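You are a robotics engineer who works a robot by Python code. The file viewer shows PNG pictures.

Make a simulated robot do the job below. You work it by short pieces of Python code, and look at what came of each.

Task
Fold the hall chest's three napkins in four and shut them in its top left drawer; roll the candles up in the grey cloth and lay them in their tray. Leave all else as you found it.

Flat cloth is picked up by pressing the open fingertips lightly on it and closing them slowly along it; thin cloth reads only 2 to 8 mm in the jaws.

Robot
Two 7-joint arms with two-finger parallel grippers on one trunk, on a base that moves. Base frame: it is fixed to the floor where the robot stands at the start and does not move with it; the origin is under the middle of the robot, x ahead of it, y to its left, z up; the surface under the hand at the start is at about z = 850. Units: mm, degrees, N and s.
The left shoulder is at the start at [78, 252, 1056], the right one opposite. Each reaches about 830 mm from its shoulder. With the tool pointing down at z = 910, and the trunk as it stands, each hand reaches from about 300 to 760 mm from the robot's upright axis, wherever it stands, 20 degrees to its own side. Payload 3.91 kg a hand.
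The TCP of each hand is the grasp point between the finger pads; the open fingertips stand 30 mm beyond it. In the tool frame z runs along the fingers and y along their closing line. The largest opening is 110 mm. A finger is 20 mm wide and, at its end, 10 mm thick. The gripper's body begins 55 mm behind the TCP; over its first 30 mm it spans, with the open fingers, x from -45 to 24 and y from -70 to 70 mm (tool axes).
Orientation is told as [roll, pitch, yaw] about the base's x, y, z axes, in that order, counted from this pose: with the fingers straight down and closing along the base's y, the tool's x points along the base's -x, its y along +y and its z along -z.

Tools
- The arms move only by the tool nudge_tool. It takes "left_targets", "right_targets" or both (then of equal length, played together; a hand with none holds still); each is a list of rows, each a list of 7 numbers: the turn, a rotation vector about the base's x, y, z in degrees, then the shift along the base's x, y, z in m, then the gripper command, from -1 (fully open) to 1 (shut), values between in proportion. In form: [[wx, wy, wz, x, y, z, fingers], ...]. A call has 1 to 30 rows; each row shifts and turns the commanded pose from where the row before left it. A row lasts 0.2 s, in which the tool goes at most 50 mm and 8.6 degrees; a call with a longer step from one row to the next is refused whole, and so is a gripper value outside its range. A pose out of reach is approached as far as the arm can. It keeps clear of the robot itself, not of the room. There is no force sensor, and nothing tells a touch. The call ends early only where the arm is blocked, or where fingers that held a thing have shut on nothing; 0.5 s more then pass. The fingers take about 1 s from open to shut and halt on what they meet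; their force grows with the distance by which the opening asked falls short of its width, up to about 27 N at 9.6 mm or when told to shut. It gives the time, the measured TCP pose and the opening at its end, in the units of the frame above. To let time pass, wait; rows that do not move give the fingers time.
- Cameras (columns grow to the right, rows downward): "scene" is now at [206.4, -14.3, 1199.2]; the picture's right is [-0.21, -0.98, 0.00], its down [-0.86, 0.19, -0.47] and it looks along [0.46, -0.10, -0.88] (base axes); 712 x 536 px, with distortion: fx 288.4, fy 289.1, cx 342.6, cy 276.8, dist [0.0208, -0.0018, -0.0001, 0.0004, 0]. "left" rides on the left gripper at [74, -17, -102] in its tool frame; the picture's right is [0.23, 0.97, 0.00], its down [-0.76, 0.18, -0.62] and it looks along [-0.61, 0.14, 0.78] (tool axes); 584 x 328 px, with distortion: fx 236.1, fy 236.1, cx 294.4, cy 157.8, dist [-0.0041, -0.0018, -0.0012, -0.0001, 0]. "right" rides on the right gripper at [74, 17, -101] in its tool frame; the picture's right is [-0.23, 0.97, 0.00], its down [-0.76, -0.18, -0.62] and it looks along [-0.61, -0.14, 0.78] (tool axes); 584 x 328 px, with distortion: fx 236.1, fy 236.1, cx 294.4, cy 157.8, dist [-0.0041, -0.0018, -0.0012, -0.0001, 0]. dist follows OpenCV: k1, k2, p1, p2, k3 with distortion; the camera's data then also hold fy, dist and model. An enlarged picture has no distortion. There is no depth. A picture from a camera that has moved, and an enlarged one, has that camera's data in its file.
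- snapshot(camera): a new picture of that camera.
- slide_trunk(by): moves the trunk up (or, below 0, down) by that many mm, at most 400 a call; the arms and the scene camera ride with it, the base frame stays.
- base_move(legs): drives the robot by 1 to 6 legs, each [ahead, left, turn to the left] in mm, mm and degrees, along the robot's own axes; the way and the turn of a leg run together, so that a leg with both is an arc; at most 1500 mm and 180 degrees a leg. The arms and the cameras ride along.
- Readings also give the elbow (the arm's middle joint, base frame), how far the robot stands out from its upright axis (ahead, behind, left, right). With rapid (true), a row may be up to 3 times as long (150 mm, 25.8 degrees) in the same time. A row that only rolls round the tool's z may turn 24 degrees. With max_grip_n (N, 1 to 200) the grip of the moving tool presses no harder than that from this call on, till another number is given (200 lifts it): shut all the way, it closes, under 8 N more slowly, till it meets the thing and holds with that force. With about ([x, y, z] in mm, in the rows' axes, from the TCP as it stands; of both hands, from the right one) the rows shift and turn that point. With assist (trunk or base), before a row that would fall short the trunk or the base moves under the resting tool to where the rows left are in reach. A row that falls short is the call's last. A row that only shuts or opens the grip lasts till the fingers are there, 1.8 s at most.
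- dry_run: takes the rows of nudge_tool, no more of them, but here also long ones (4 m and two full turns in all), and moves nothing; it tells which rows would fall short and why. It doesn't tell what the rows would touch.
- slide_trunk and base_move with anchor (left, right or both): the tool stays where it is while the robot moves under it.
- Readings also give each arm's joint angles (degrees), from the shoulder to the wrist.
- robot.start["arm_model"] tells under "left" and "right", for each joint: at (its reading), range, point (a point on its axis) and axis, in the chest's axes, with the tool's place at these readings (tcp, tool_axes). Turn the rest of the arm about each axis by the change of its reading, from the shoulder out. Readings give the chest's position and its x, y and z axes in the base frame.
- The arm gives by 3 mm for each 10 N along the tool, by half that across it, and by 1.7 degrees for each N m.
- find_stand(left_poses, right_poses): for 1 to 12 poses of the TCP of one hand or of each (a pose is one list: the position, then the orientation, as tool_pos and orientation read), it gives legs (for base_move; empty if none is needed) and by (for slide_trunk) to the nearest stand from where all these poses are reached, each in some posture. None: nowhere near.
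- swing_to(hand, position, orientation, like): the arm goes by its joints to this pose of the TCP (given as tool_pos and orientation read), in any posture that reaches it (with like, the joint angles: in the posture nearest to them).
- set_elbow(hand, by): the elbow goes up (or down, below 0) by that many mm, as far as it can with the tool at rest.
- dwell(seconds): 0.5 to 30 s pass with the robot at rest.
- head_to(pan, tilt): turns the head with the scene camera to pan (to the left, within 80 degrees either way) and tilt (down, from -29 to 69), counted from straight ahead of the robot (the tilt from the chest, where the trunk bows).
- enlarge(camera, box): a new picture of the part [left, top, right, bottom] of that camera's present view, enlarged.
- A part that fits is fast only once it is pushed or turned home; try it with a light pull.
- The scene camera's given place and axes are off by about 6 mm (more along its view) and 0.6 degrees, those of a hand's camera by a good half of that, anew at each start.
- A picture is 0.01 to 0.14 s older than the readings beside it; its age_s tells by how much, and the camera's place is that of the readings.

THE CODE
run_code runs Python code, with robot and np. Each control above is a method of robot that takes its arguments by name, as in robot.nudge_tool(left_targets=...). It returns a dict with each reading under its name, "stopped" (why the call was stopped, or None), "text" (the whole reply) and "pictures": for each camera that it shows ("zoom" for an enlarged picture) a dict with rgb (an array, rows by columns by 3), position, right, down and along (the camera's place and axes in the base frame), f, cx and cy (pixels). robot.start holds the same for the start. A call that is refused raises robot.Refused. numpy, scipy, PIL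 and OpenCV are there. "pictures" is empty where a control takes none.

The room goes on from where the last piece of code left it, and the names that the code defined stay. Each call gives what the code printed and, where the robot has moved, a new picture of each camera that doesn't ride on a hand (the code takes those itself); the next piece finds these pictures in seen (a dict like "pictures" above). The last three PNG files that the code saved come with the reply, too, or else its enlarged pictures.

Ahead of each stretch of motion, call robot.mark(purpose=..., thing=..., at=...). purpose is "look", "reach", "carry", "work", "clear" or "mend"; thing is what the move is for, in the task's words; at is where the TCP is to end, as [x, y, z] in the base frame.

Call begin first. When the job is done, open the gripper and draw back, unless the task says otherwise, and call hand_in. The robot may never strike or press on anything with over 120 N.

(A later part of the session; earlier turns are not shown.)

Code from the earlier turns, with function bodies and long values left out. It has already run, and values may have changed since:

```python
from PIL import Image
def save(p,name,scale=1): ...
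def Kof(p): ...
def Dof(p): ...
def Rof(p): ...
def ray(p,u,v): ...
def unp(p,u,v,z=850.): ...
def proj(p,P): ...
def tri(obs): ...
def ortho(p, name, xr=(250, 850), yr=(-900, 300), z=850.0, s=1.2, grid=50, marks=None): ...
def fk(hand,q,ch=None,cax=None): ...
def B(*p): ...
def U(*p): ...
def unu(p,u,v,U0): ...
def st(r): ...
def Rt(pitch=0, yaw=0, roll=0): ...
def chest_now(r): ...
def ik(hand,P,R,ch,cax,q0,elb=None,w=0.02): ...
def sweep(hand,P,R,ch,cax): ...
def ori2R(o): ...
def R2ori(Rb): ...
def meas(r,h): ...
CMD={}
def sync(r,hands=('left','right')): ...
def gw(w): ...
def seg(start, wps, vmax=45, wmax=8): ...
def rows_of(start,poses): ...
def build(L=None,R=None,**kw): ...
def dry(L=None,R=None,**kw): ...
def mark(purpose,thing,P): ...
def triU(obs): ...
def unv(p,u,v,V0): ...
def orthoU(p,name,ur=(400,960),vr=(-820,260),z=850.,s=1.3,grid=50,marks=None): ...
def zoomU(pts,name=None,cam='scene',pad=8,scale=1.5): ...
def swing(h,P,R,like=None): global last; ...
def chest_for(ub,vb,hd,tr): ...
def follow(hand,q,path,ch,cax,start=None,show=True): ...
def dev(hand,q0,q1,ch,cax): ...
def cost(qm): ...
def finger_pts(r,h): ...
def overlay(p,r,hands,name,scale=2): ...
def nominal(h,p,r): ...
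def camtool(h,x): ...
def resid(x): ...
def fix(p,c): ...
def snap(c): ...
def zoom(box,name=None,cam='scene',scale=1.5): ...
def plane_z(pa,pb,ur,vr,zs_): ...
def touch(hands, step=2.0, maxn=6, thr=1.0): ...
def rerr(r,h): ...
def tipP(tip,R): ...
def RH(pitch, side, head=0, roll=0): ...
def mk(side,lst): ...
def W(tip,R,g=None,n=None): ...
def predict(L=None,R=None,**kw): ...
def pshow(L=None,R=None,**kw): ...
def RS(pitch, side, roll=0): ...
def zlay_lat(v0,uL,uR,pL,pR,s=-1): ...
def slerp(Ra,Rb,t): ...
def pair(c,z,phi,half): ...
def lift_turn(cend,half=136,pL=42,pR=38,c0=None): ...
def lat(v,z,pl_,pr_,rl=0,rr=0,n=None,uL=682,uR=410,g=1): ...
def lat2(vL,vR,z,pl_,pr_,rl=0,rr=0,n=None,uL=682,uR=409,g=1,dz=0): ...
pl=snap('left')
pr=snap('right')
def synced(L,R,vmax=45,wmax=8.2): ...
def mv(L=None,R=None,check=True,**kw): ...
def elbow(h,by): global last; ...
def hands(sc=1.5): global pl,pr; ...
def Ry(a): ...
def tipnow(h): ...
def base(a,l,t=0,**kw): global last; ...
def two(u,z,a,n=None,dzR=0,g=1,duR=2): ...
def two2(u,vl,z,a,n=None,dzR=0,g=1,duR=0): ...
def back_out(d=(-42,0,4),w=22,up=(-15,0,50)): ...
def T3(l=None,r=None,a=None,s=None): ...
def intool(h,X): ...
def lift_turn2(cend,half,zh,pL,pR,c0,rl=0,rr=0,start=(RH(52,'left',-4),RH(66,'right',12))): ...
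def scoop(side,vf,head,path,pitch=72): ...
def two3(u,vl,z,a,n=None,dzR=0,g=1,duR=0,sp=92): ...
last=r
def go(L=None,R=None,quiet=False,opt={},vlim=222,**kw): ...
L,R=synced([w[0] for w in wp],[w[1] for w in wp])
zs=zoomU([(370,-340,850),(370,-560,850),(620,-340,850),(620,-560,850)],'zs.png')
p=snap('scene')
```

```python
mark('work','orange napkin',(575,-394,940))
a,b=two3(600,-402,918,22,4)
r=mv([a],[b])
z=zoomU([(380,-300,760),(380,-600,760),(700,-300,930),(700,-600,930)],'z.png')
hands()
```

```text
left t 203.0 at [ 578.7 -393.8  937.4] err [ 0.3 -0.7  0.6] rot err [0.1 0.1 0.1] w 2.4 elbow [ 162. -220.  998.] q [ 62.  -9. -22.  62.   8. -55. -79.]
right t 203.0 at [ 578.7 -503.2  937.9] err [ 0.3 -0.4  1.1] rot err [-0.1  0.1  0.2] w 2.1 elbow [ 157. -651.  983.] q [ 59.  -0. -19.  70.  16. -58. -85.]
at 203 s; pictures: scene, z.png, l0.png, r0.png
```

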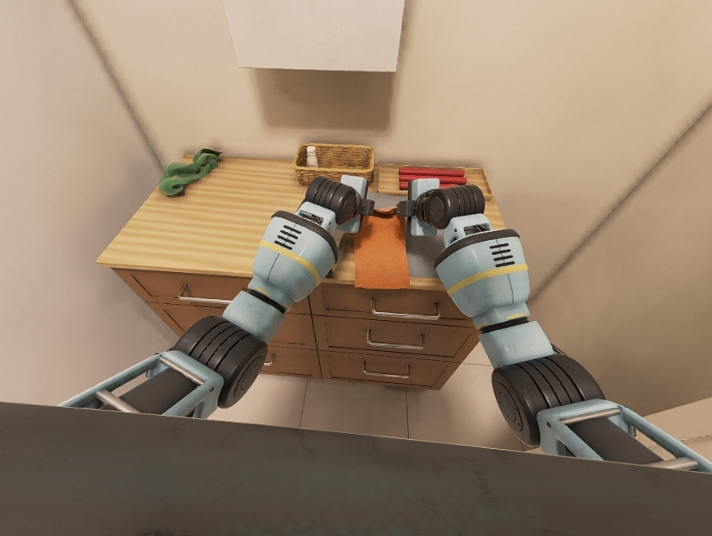

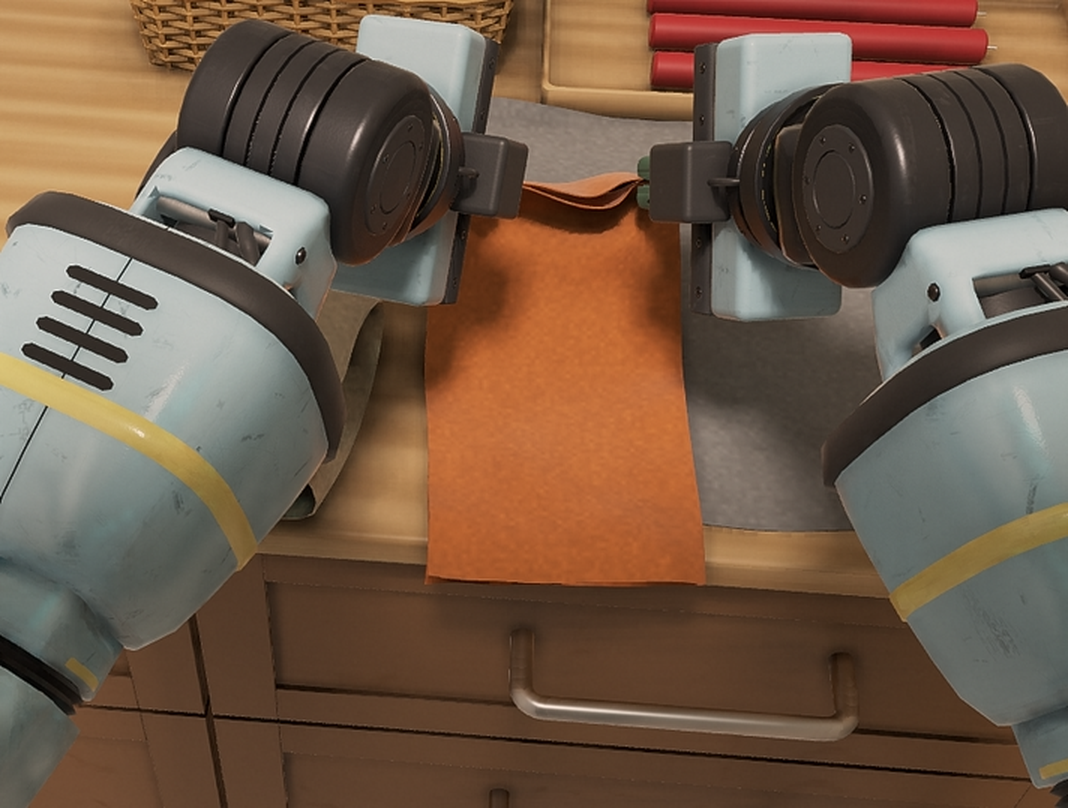

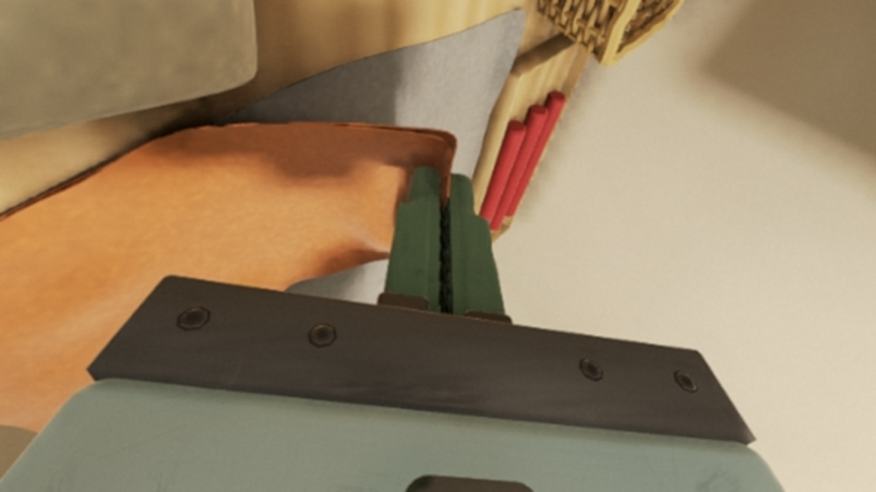

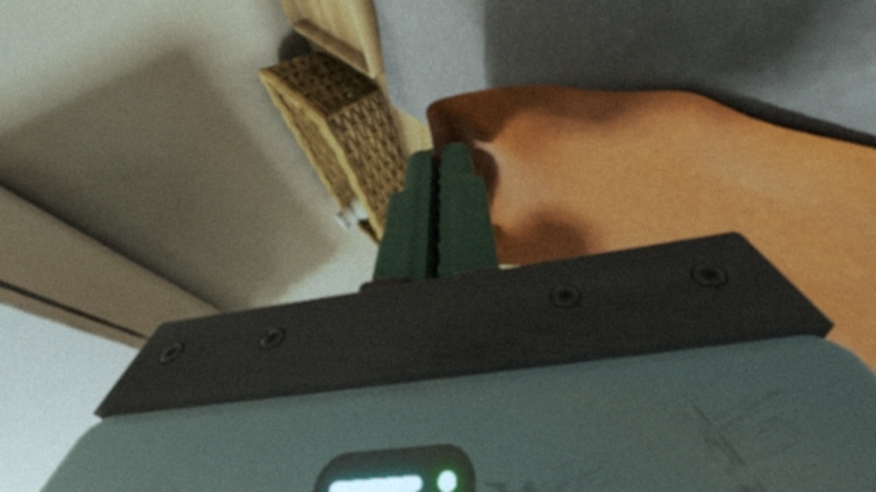

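```python
for zz in (850,840,830):
    print(zz,[U(unp(z,x/1.5,y/1.5,zz)).round(1) for x,y in [(426,583),(705,585),(428,555),(703,565),(428,420),(688,420)]])
# table's edge
print([U(unp(z,x/1.5,y/1.5,848.4)).round(1) for x,y in [(380,540),(760,565),(380,565),(760,592)]])
z2=zoomU([(380,-370,830),(380,-540,830),(480,-370,860),(480,-540,860)],'z.png')
```

```text
850 [array([ 407.9, -397.3,  850. ]), array([ 418. , -522.6,  850. ]), array([ 423.8, -397.2,  850. ]), array([ 429.2, -522.3,  850. ]), array([ 506.9, -391.9,  850. ]), array([ 518.3, -519.6,  850. ])]
840 [array([ 415.1, -397.1,  840. ]), array([ 425.4, -524.8,  840. ]), array([ 431.3, -397. ,  840. ]), array([ 436.9, -524.5,  840. ]), array([ 515.9, -391.7,  840. ]), array([ 527.6, -521.8,  840. ])]
830 [array([ 422.4, -397. ,  830. ]), array([ 432.8, -527. ,  830. ]), array([ 438.8, -396.9,  830. ]), array([ 444.5, -526.7,  830. ]), array([ 525. , -391.5,  830. ]), array([ 536.9, -524. ,  830. ])]
[array([ 431.6, -374.5,  848.4]), array([ 432.8, -548.6,  848.4]), array([ 417.3, -375.7,  848.4]), array([ 417.5, -547.4,  848.4])]
at 203 s; pictures: z.png
```

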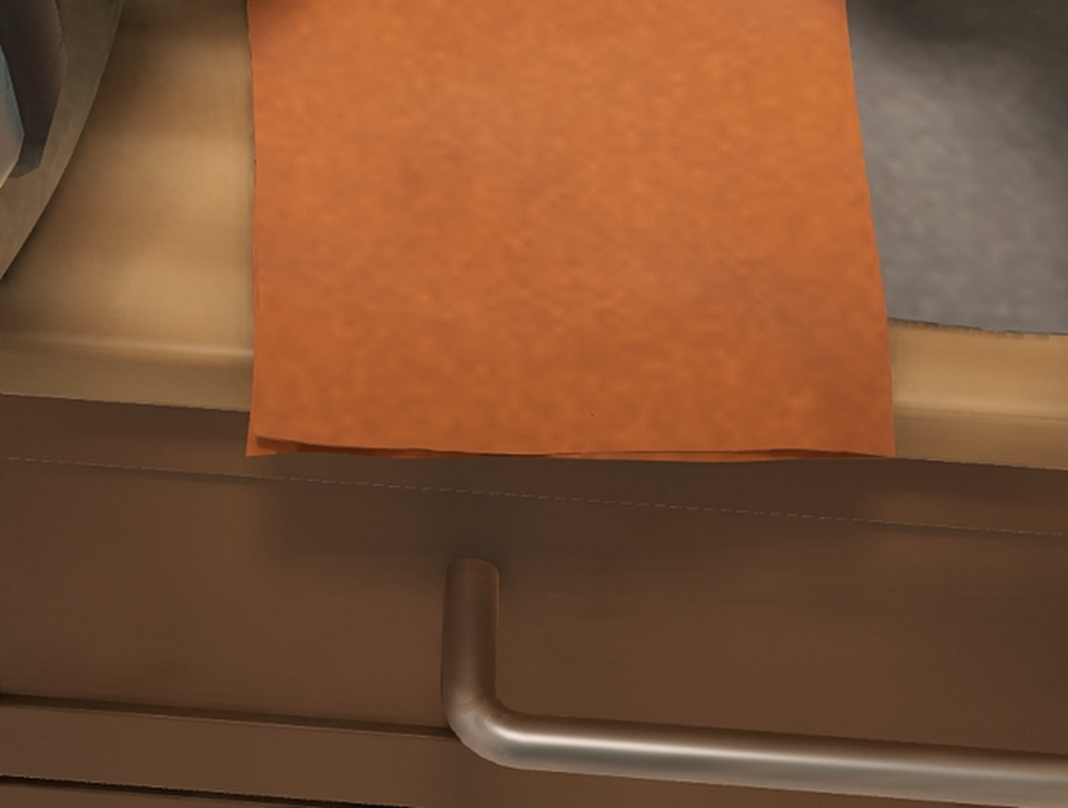

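```python
mark('work','orange napkin',(404,-398,892))
L=[];R=[]
for u,vl,z_,a,n,dz,du in [(570,-403,930,22,2,0,0),(522,-404,935,22,3,0,0),(472,-405,915,22,3,2,3),(440,-406,890,24,2,4,5),(424,-406,872,26,2,6,7)]:
    a_,b_=two3(u,vl,z_,a,n,dz,1,du); L.append(a_);R.append(b_)
pshow(L,R)
r=mv(L,R)
z=zoomU([(370,-330,800),(370,-580,800),(600,-330,900),(600,-580,900)],'z.png')
hands()
```

```text
left max err 0.0 elbow v -217.0 -199.0 min z 902.0 end [  28. -199.  902.] q end [ 33.  -4. -29. 102.  -1. -71. -73.]
right max err 0.0 elbow v -680.0 -655.0 min z 899.0 end [  26. -680.  899.] q end [ 32.   5. -22. 108.   9. -72. -77.]
left t 205.8 at [ 403.9 -397.9  892.4] err [ 0.2 -0.7  0.2] rot err [-0.2 -0.3 -0.2] w 2.4 elbow [  26. -203.  902.] q [ 32.  -5. -28. 102.  -2. -70. -74.]
right t 205.8 at [ 411.2 -507.3  898.7] err [ 0.5 -0.5  0.5] rot err [-0.   0.2  0.1] w 2.1 elbow [  26. -675.  899.] q [ 32.   4. -21. 108.   9. -73. -79.]
at 206 s; pictures: scene, z.png, l0.png, r0.png
```

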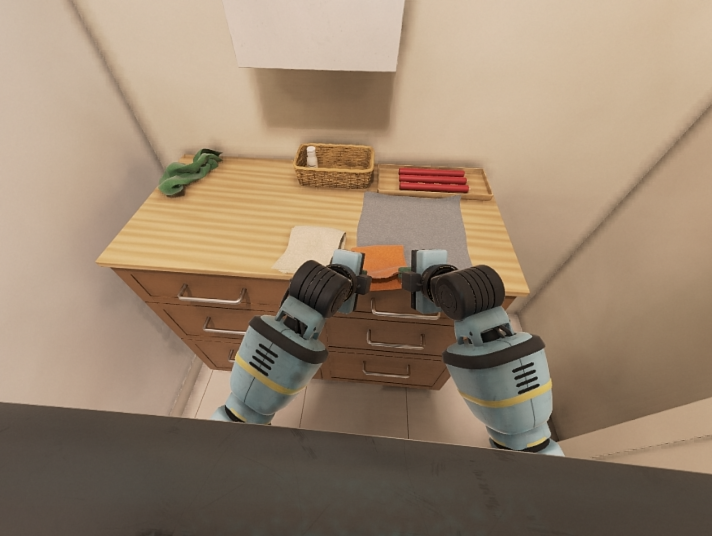

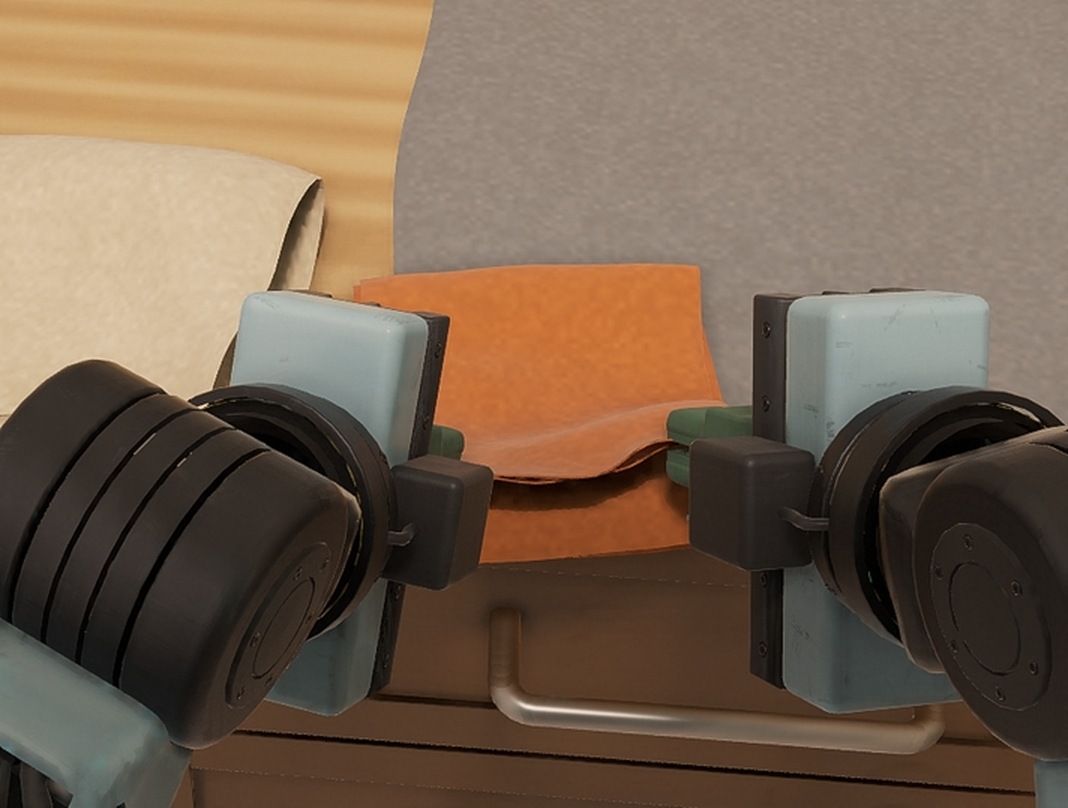

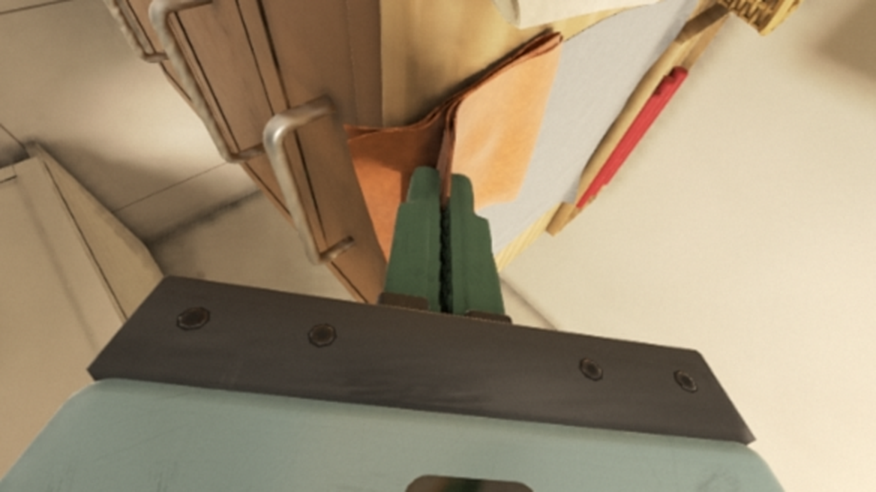

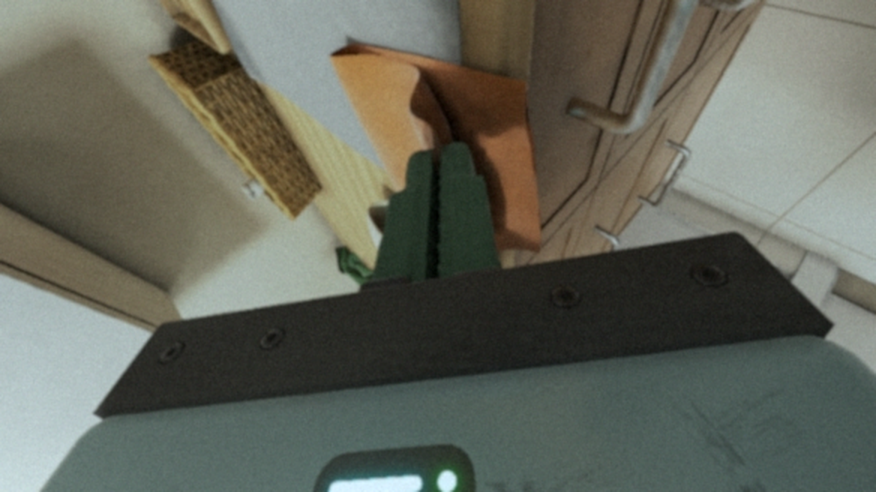

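```python
for zz in (850,860):
    print(zz,[U(unp(z,x/1.5,y/1.5,zz)).round(1) for x,y in [(356,284),(699,265),(540,264),(485,563),(688,546),(720,400)]])
print('bottom-left corner', U(unp(pl,345/1.5,125/1.5,845)).round(1),U(unp(pl,345/1.5,125/1.5,835)).round(1), 'crease L', U(unp(pl,560/1.5,35/1.5,855)).round(1))
print('right cam', U(unp(pr,526/1.5,80/1.5,850)).round(1),U(unp(pr,541/1.5,250/1.5,845)).round(1),U(unp(pr,333/1.5,53/1.5,862)).round(1),U(unp(pr,352/1.5,42/1.5,851)).round(1))
print(triU([(pl,345/1.5,125/1.5),(pr,541/1.5,250/1.5)]))
zl=zoom((200,0,420,150),'zl.png','left'); zr=zoom((200,0,420,180),'zr.png','right')
```

```text
850 [array([ 531.7, -380.4,  850. ]), array([ 553.7, -512.4,  850. ]), array([ 548.7, -450.9,  850. ]), array([ 404.4, -433.8,  850. ]), array([ 417.8, -503.4,  850. ]), array([ 485.2, -517.4,  850. ])]
860 [array([ 522.1, -380.9,  860. ]), array([ 543.7, -510.4,  860. ]), array([ 538.9, -450. ,  860. ]), array([ 397.2, -433.3,  860. ]), array([ 410.4, -501.5,  860. ]), array([ 476.5, -515.3,  860. ])]
bottom-left corner [ 400.1 -380.5  845. ] [ 405.9 -389.9  835. ] crease L [ 514.6 -374.7  855. ]
right cam [ 413.2 -529.2  850. ] [ 397.7 -428.7  845. ] [ 518.6 -513.8  862. ] [ 516.4 -514.7  851. ]
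(array([ 408. , -396.2,  827.4]), array([2., 2.]))
at 206 s; pictures: zl.png, zr.png
```

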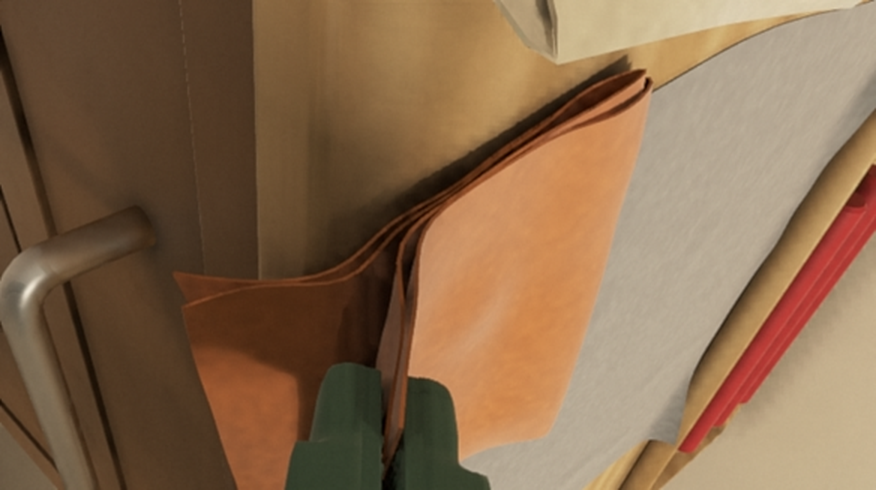

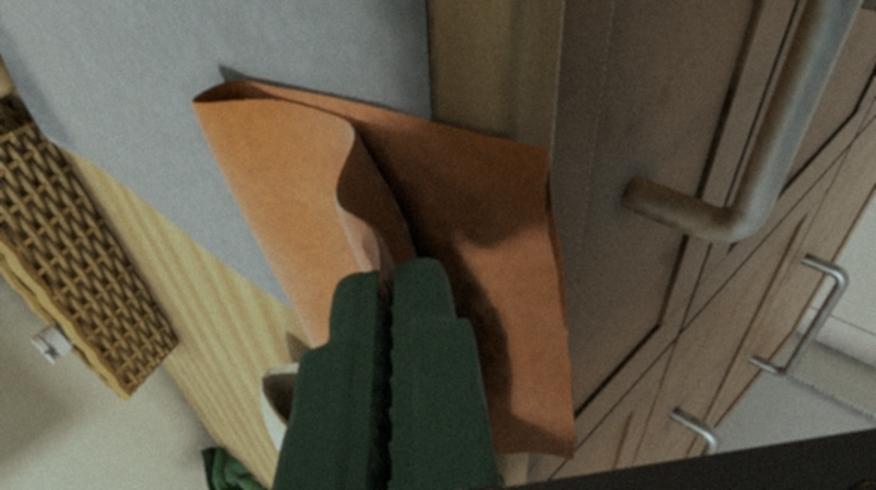

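```python
mark('clear','orange napkin',(347,-398,950))
L,R=back_out()
pshow(L,R)
r=mv(L,R)
z=zoomU([(370,-170,800),(370,-580,800),(620,-170,900),(620,-580,900)],'z.png')
hands()
```

```text
left max err 0.0 elbow v -211.0 -201.0 min z 893.0 end [   8. -211.  897.] q end [ 29.  -6. -30. 118.  -5. -84. -73.]
right max err 0.0 elbow v -678.0 -673.0 min z 890.0 end [  11. -673.  894.] q end [ 29.   3. -22. 124.   7. -86. -76.]
left t 208.2 at [ 350.2 -398.   949.6] err [ 0.2 -0.3 -0.1] rot err [-0.2  0.2 -0.2] w 22.4 elbow [   8. -211.  897.] q [ 29.  -6. -30. 118.  -5. -84. -74.]
right t 208.2 at [ 357.1 -507.2  956.7] err [ 0.1 -0.8  1. ] rot err [-0.1  0.3  0.2] w 22.0 elbow [  13. -674.  894.] q [ 30.   4. -22. 124.   7. -86. -76.]
at 208 s; pictures: scene, z.png, l0.png, r0.png
```

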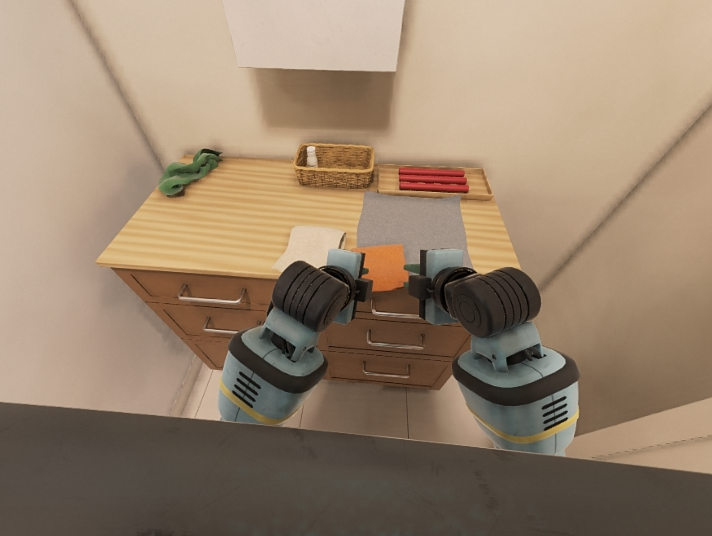

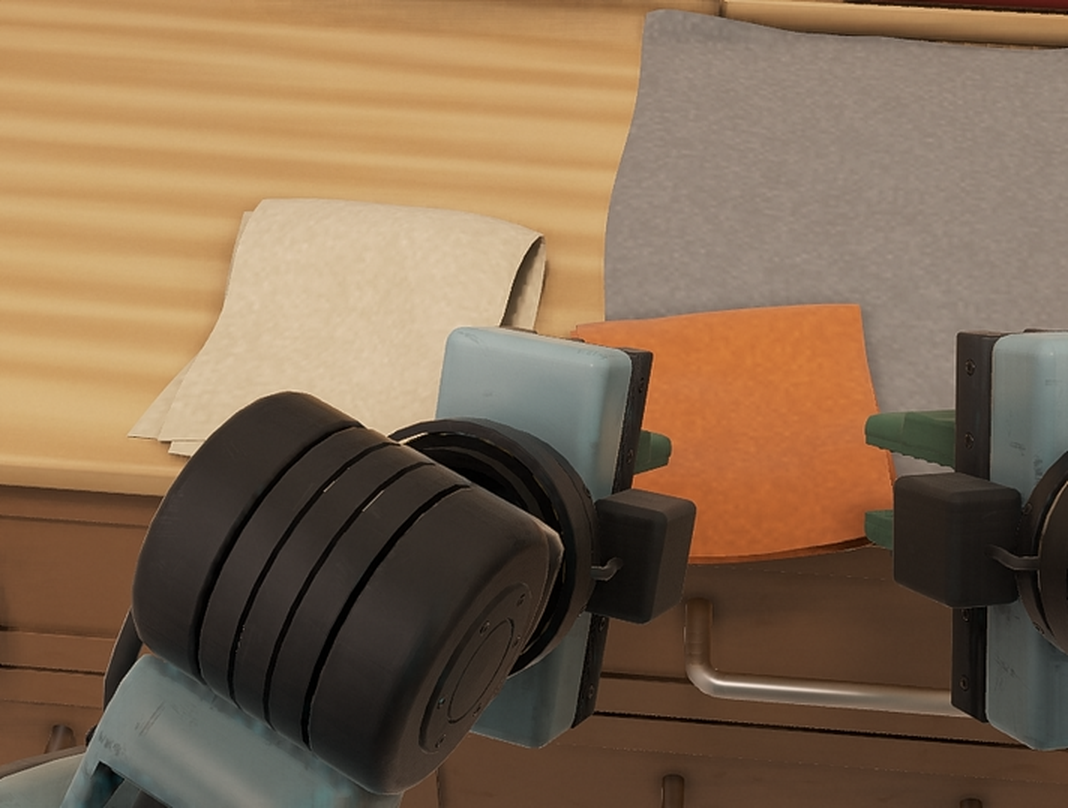

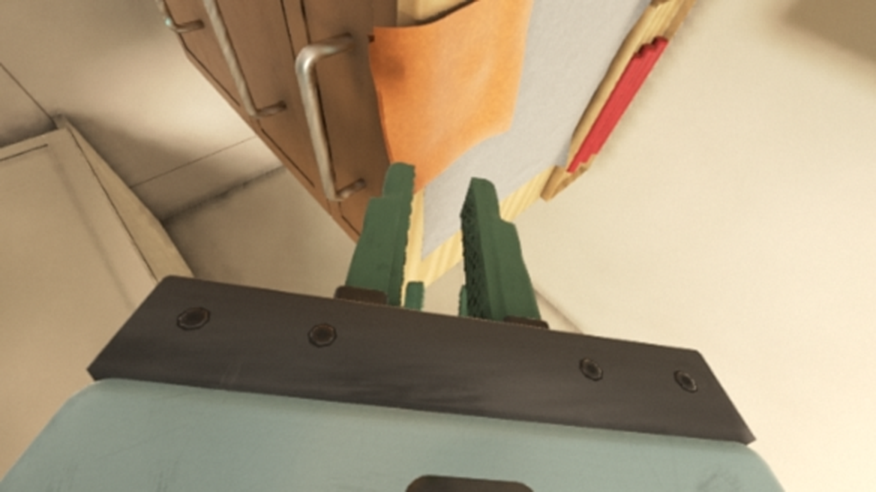

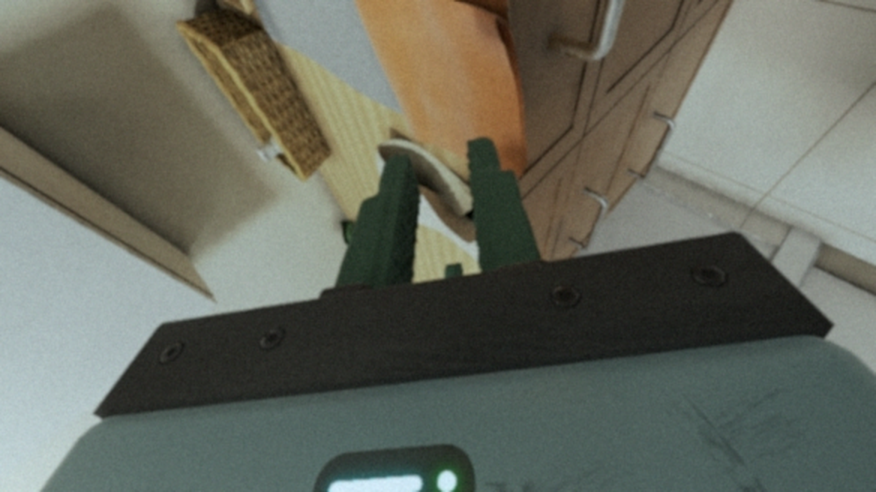

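```python
zg0=zoomU([(690,70,850),(690,240,850),(935,70,900),(935,240,900)],'z.png',pad=4)
orthoU(zg0,'o.png',ur=(660,980),vr=(20,300),z=865,s=3.0)
print(U(zg0['position']))
```

```text
[  23.18046179 -404.68897464 1382.5       ]
at 208 s; pictures: z.png, o.png
```

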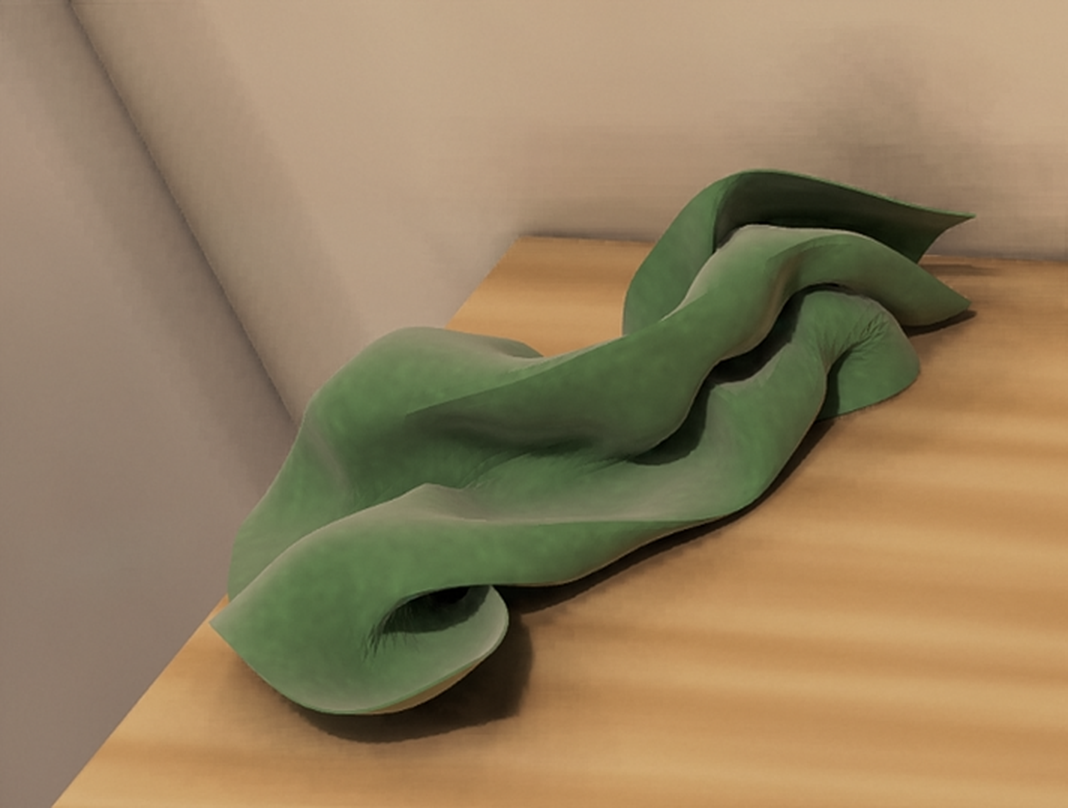

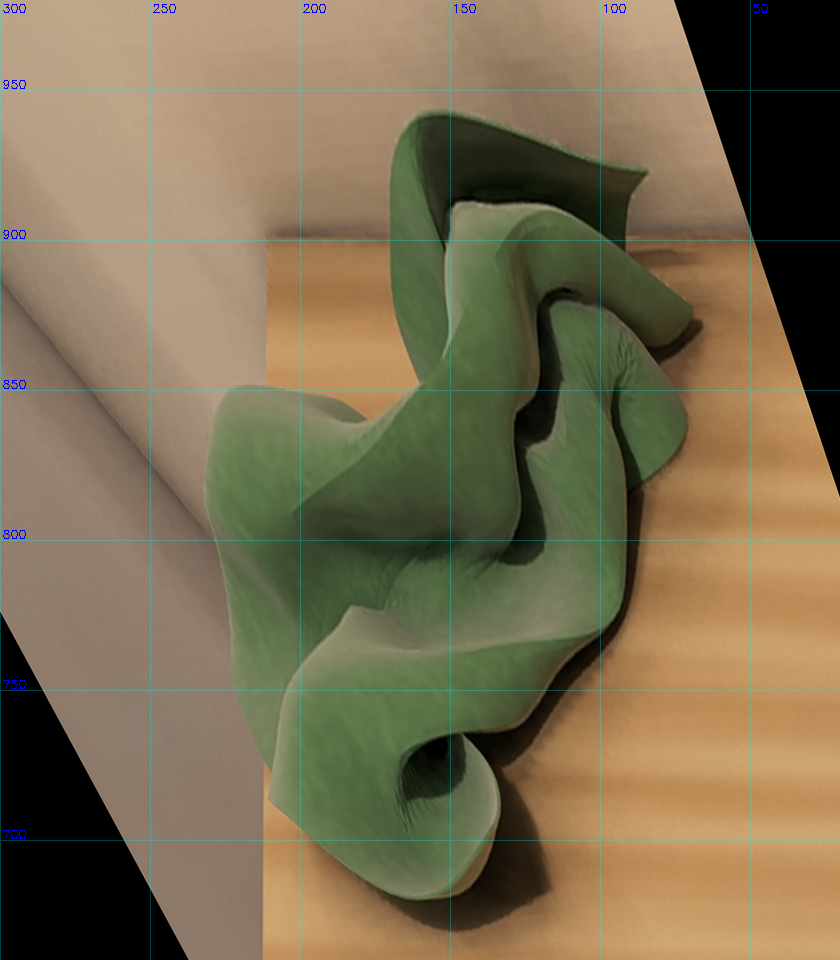

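```python
mark('reach','green napkin',(477,-146,950))
base(128,251,0)
zg1=zoomU([(670,60,850),(670,240,850),(935,60,900),(935,240,900)],'z.png',pad=4)
orthoU(zg1,'o.png',ur=(660,980),vr=(20,300),z=865,s=3.0)
print(U(zg1['position']))
```

```text
base None [   2.  -160.2    0. ] -5.3 tips [ 497.1 -152.4  929.4] [ 505.  -243.3  936. ] w 22.4 22.0
[ 150.312768   -150.15748991 1382.5       ]
at 211 s; pictures: scene, z.png, o.png
```

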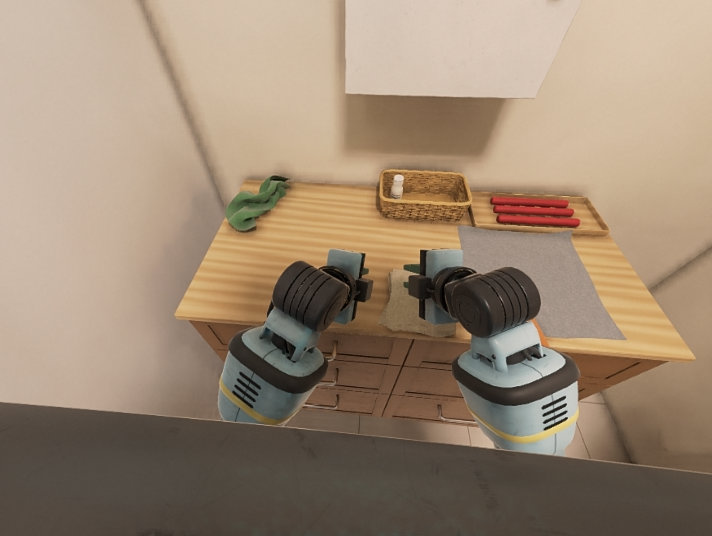

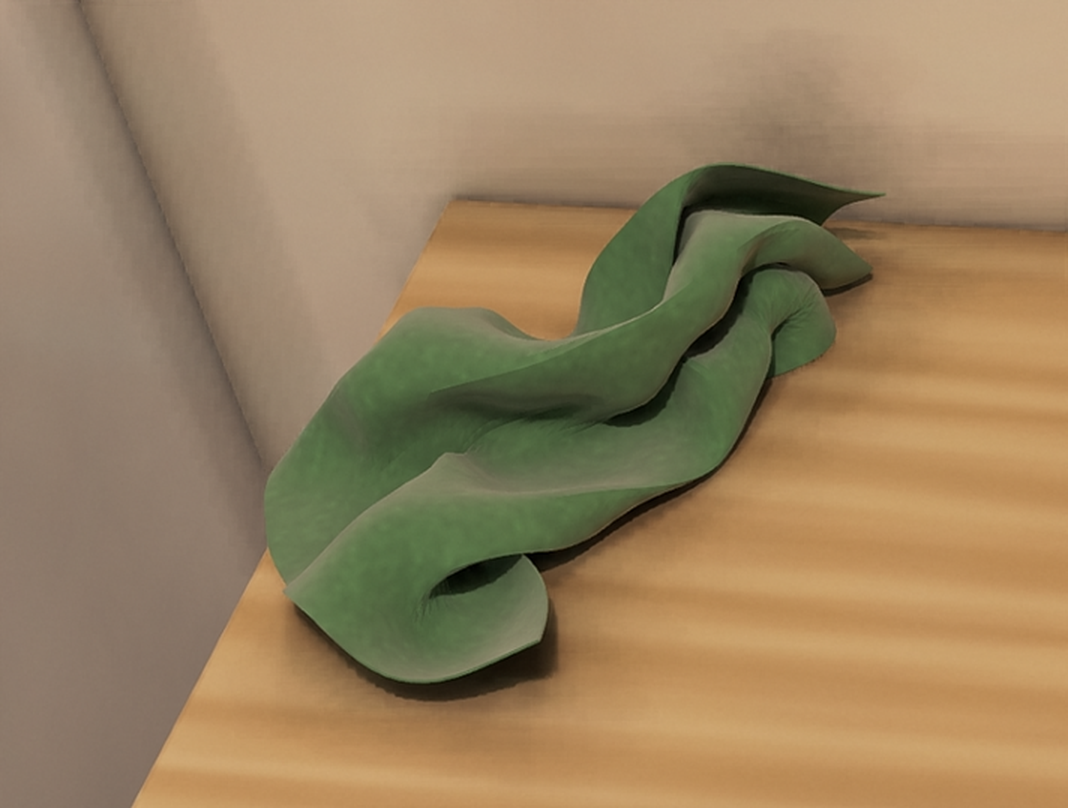

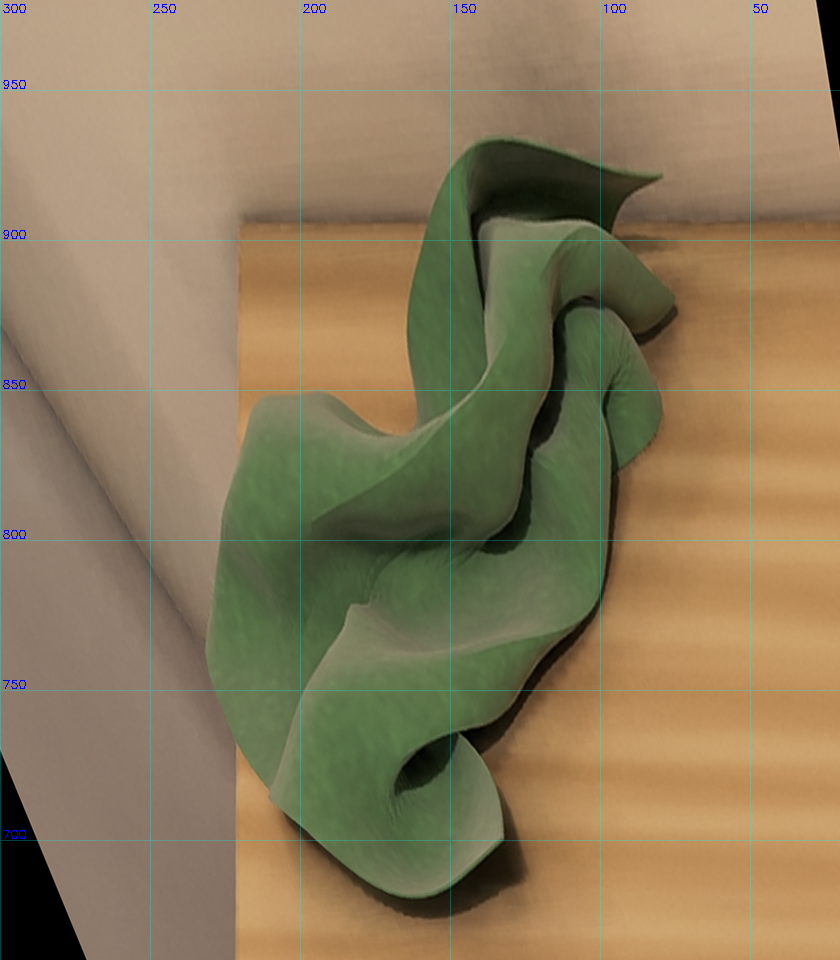

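```python
for n,a,b in [('corner',(541,641),(505,635)),('left pt',(287,592),(210,623)),('edge low',(420,682),(345,713)),('edge in',(523,555),(493,585)),('far corner',(884,194),(974,216)),('peak',(445,453),(428,485)),('far tip',(872,274),(970,308))]:
    print(n,triU([(zg1,a[0]/1.5,a[1]/1.5),(zg0,b[0]/1.5,b[1]/1.5)]))
zz=zoomU([(670,110,850),(670,220,850),(760,110,890),(760,220,890)],'z.png',pad=4)
hands()
```

```text
corner (array([704.6, 129.9, 867.4]), array([5.1, 5.1]))
left pt (array([710.9, 207.5, 867.3]), array([0.3, 0.3]))
edge low (array([684. , 161.9, 862.3]), array([0.1, 0.1]))
edge in (array([739.5, 148.7, 861.8]), array([0.3, 0.3]))
far corner (array([906.6,  75.1, 874.6]), array([0.3, 0.3]))
peak (array([780.6, 184.2, 863. ]), array([0.1, 0.1]))
far tip (array([895.6,  80. , 852.3]), array([0., 0.]))
at 211 s; pictures: z.png, l0.png, r0.png
```

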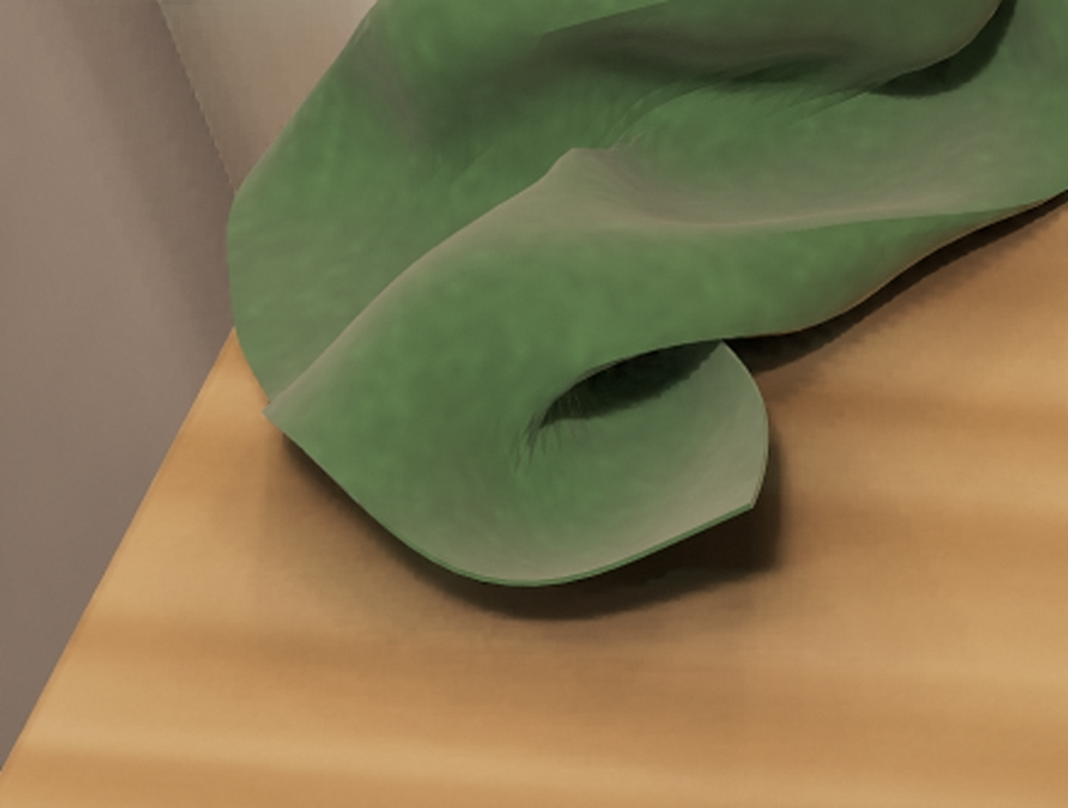

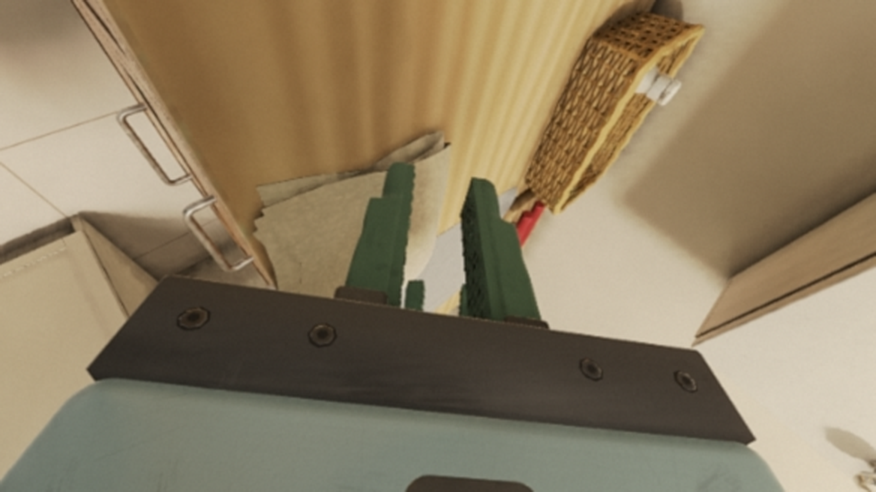

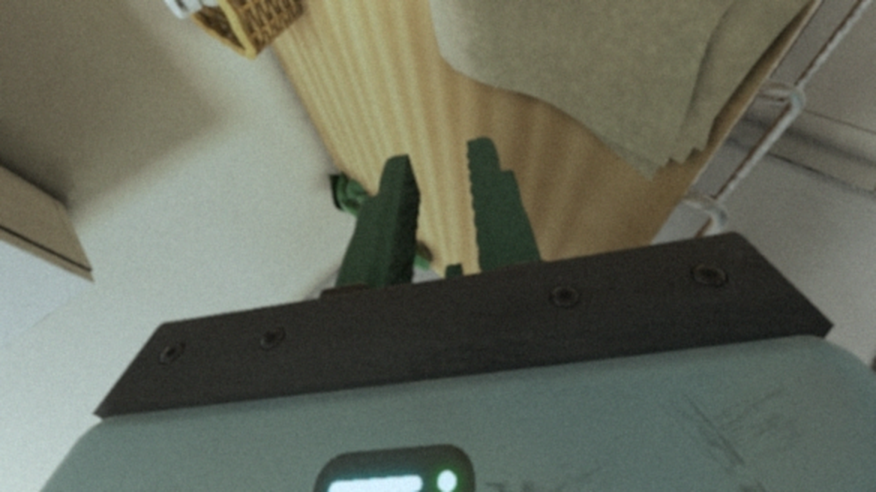

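```python
from PIL import ImageDraw
im=Image.fromarray(zg0['rgb']).crop((200,360,380,500)).resize((1080,840),Image.LANCZOS); d=ImageDraw.Draw(im)
for zz_ in (860,865,870,875,880,885):
    X=unp(zz,753/1.5,507/1.5,zz_); q=proj(zg0,X[None])[0]; x,y=(q[0]-200)*6,(q[1]-360)*6
    d.ellipse([x-3,y-3,x+3,y+3],fill=(255,0,0)); d.text((x+5,y),str(zz_),fill=(255,255,0)); print(zz_,U(X).round(1))
im.save('z.png')
```

```text
860 [705.7 134.6 860. ]
865 [700.4 131.9 865. ]
870 [695.1 129.2 870. ]
875 [689.8 126.4 875. ]
880 [684.5 123.7 880. ]
885 [679.2 121.  885. ]
at 211 s; pictures: z.png
```

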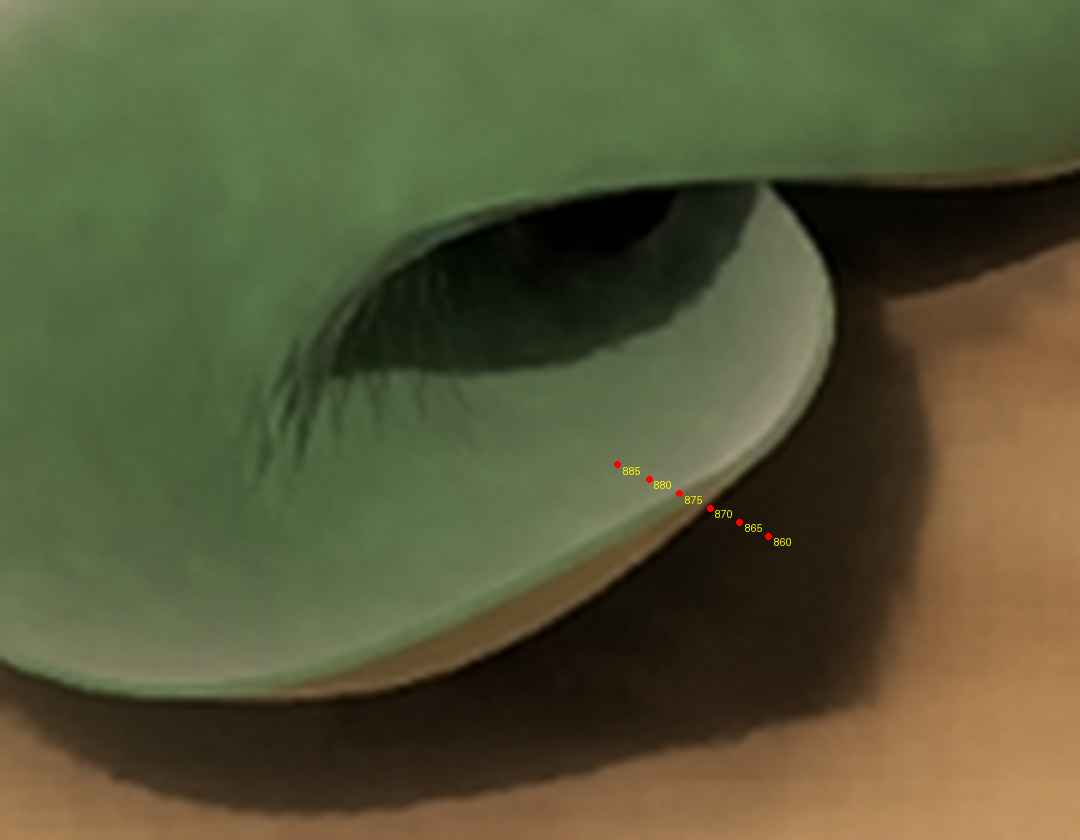

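```python
def LF(Lf,Rm,w,n=None,g=None):
    # waypoint by the inner tip corner of the lower finger
    c=Rm[:,1]*np.sign(Rm[2,1]); return W(np.array(Lf,float)+c*w/2,Rm,(gw(w) if w>0 else 1) if g is None else g,n)
RA=RH(50,'left',27)
L=[W((560,-20,940),slerp(CMD['left']['R'],RA,0.55),gw(40),4),LF((630,105,895),RA,40,4),LF((662,123,868),RA,40,2)]
mark('reach','green napkin',(682,133,876))
pshow(L,None)
r=mv(L,None)
pl=snap('left'); save(pl,'l0.png',1.5)
zl=zoom((200,20,420,170),'zl.png','left')
zz2=zoomU([(640,90,850),(640,220,850),(760,90,890),(760,220,890)],'z.png',pad=4)
```

```text
left max err 0.0 elbow v 47.0 99.0 min z 898.0 end [231.  99. 939.] q end [ 47.   1.  -9.  83. -23. -71. -54.]
left t 213.8 at [653.2 118.4 903.3] err [0.2 0.  0.7] rot err [-0.2  0.2  0.3] w 40.2 elbow [232.  99. 940.] q [ 47.   2. -10.  83. -23. -71. -54.]
at 214 s; pictures: scene, l0.png, zl.png, z.png
```

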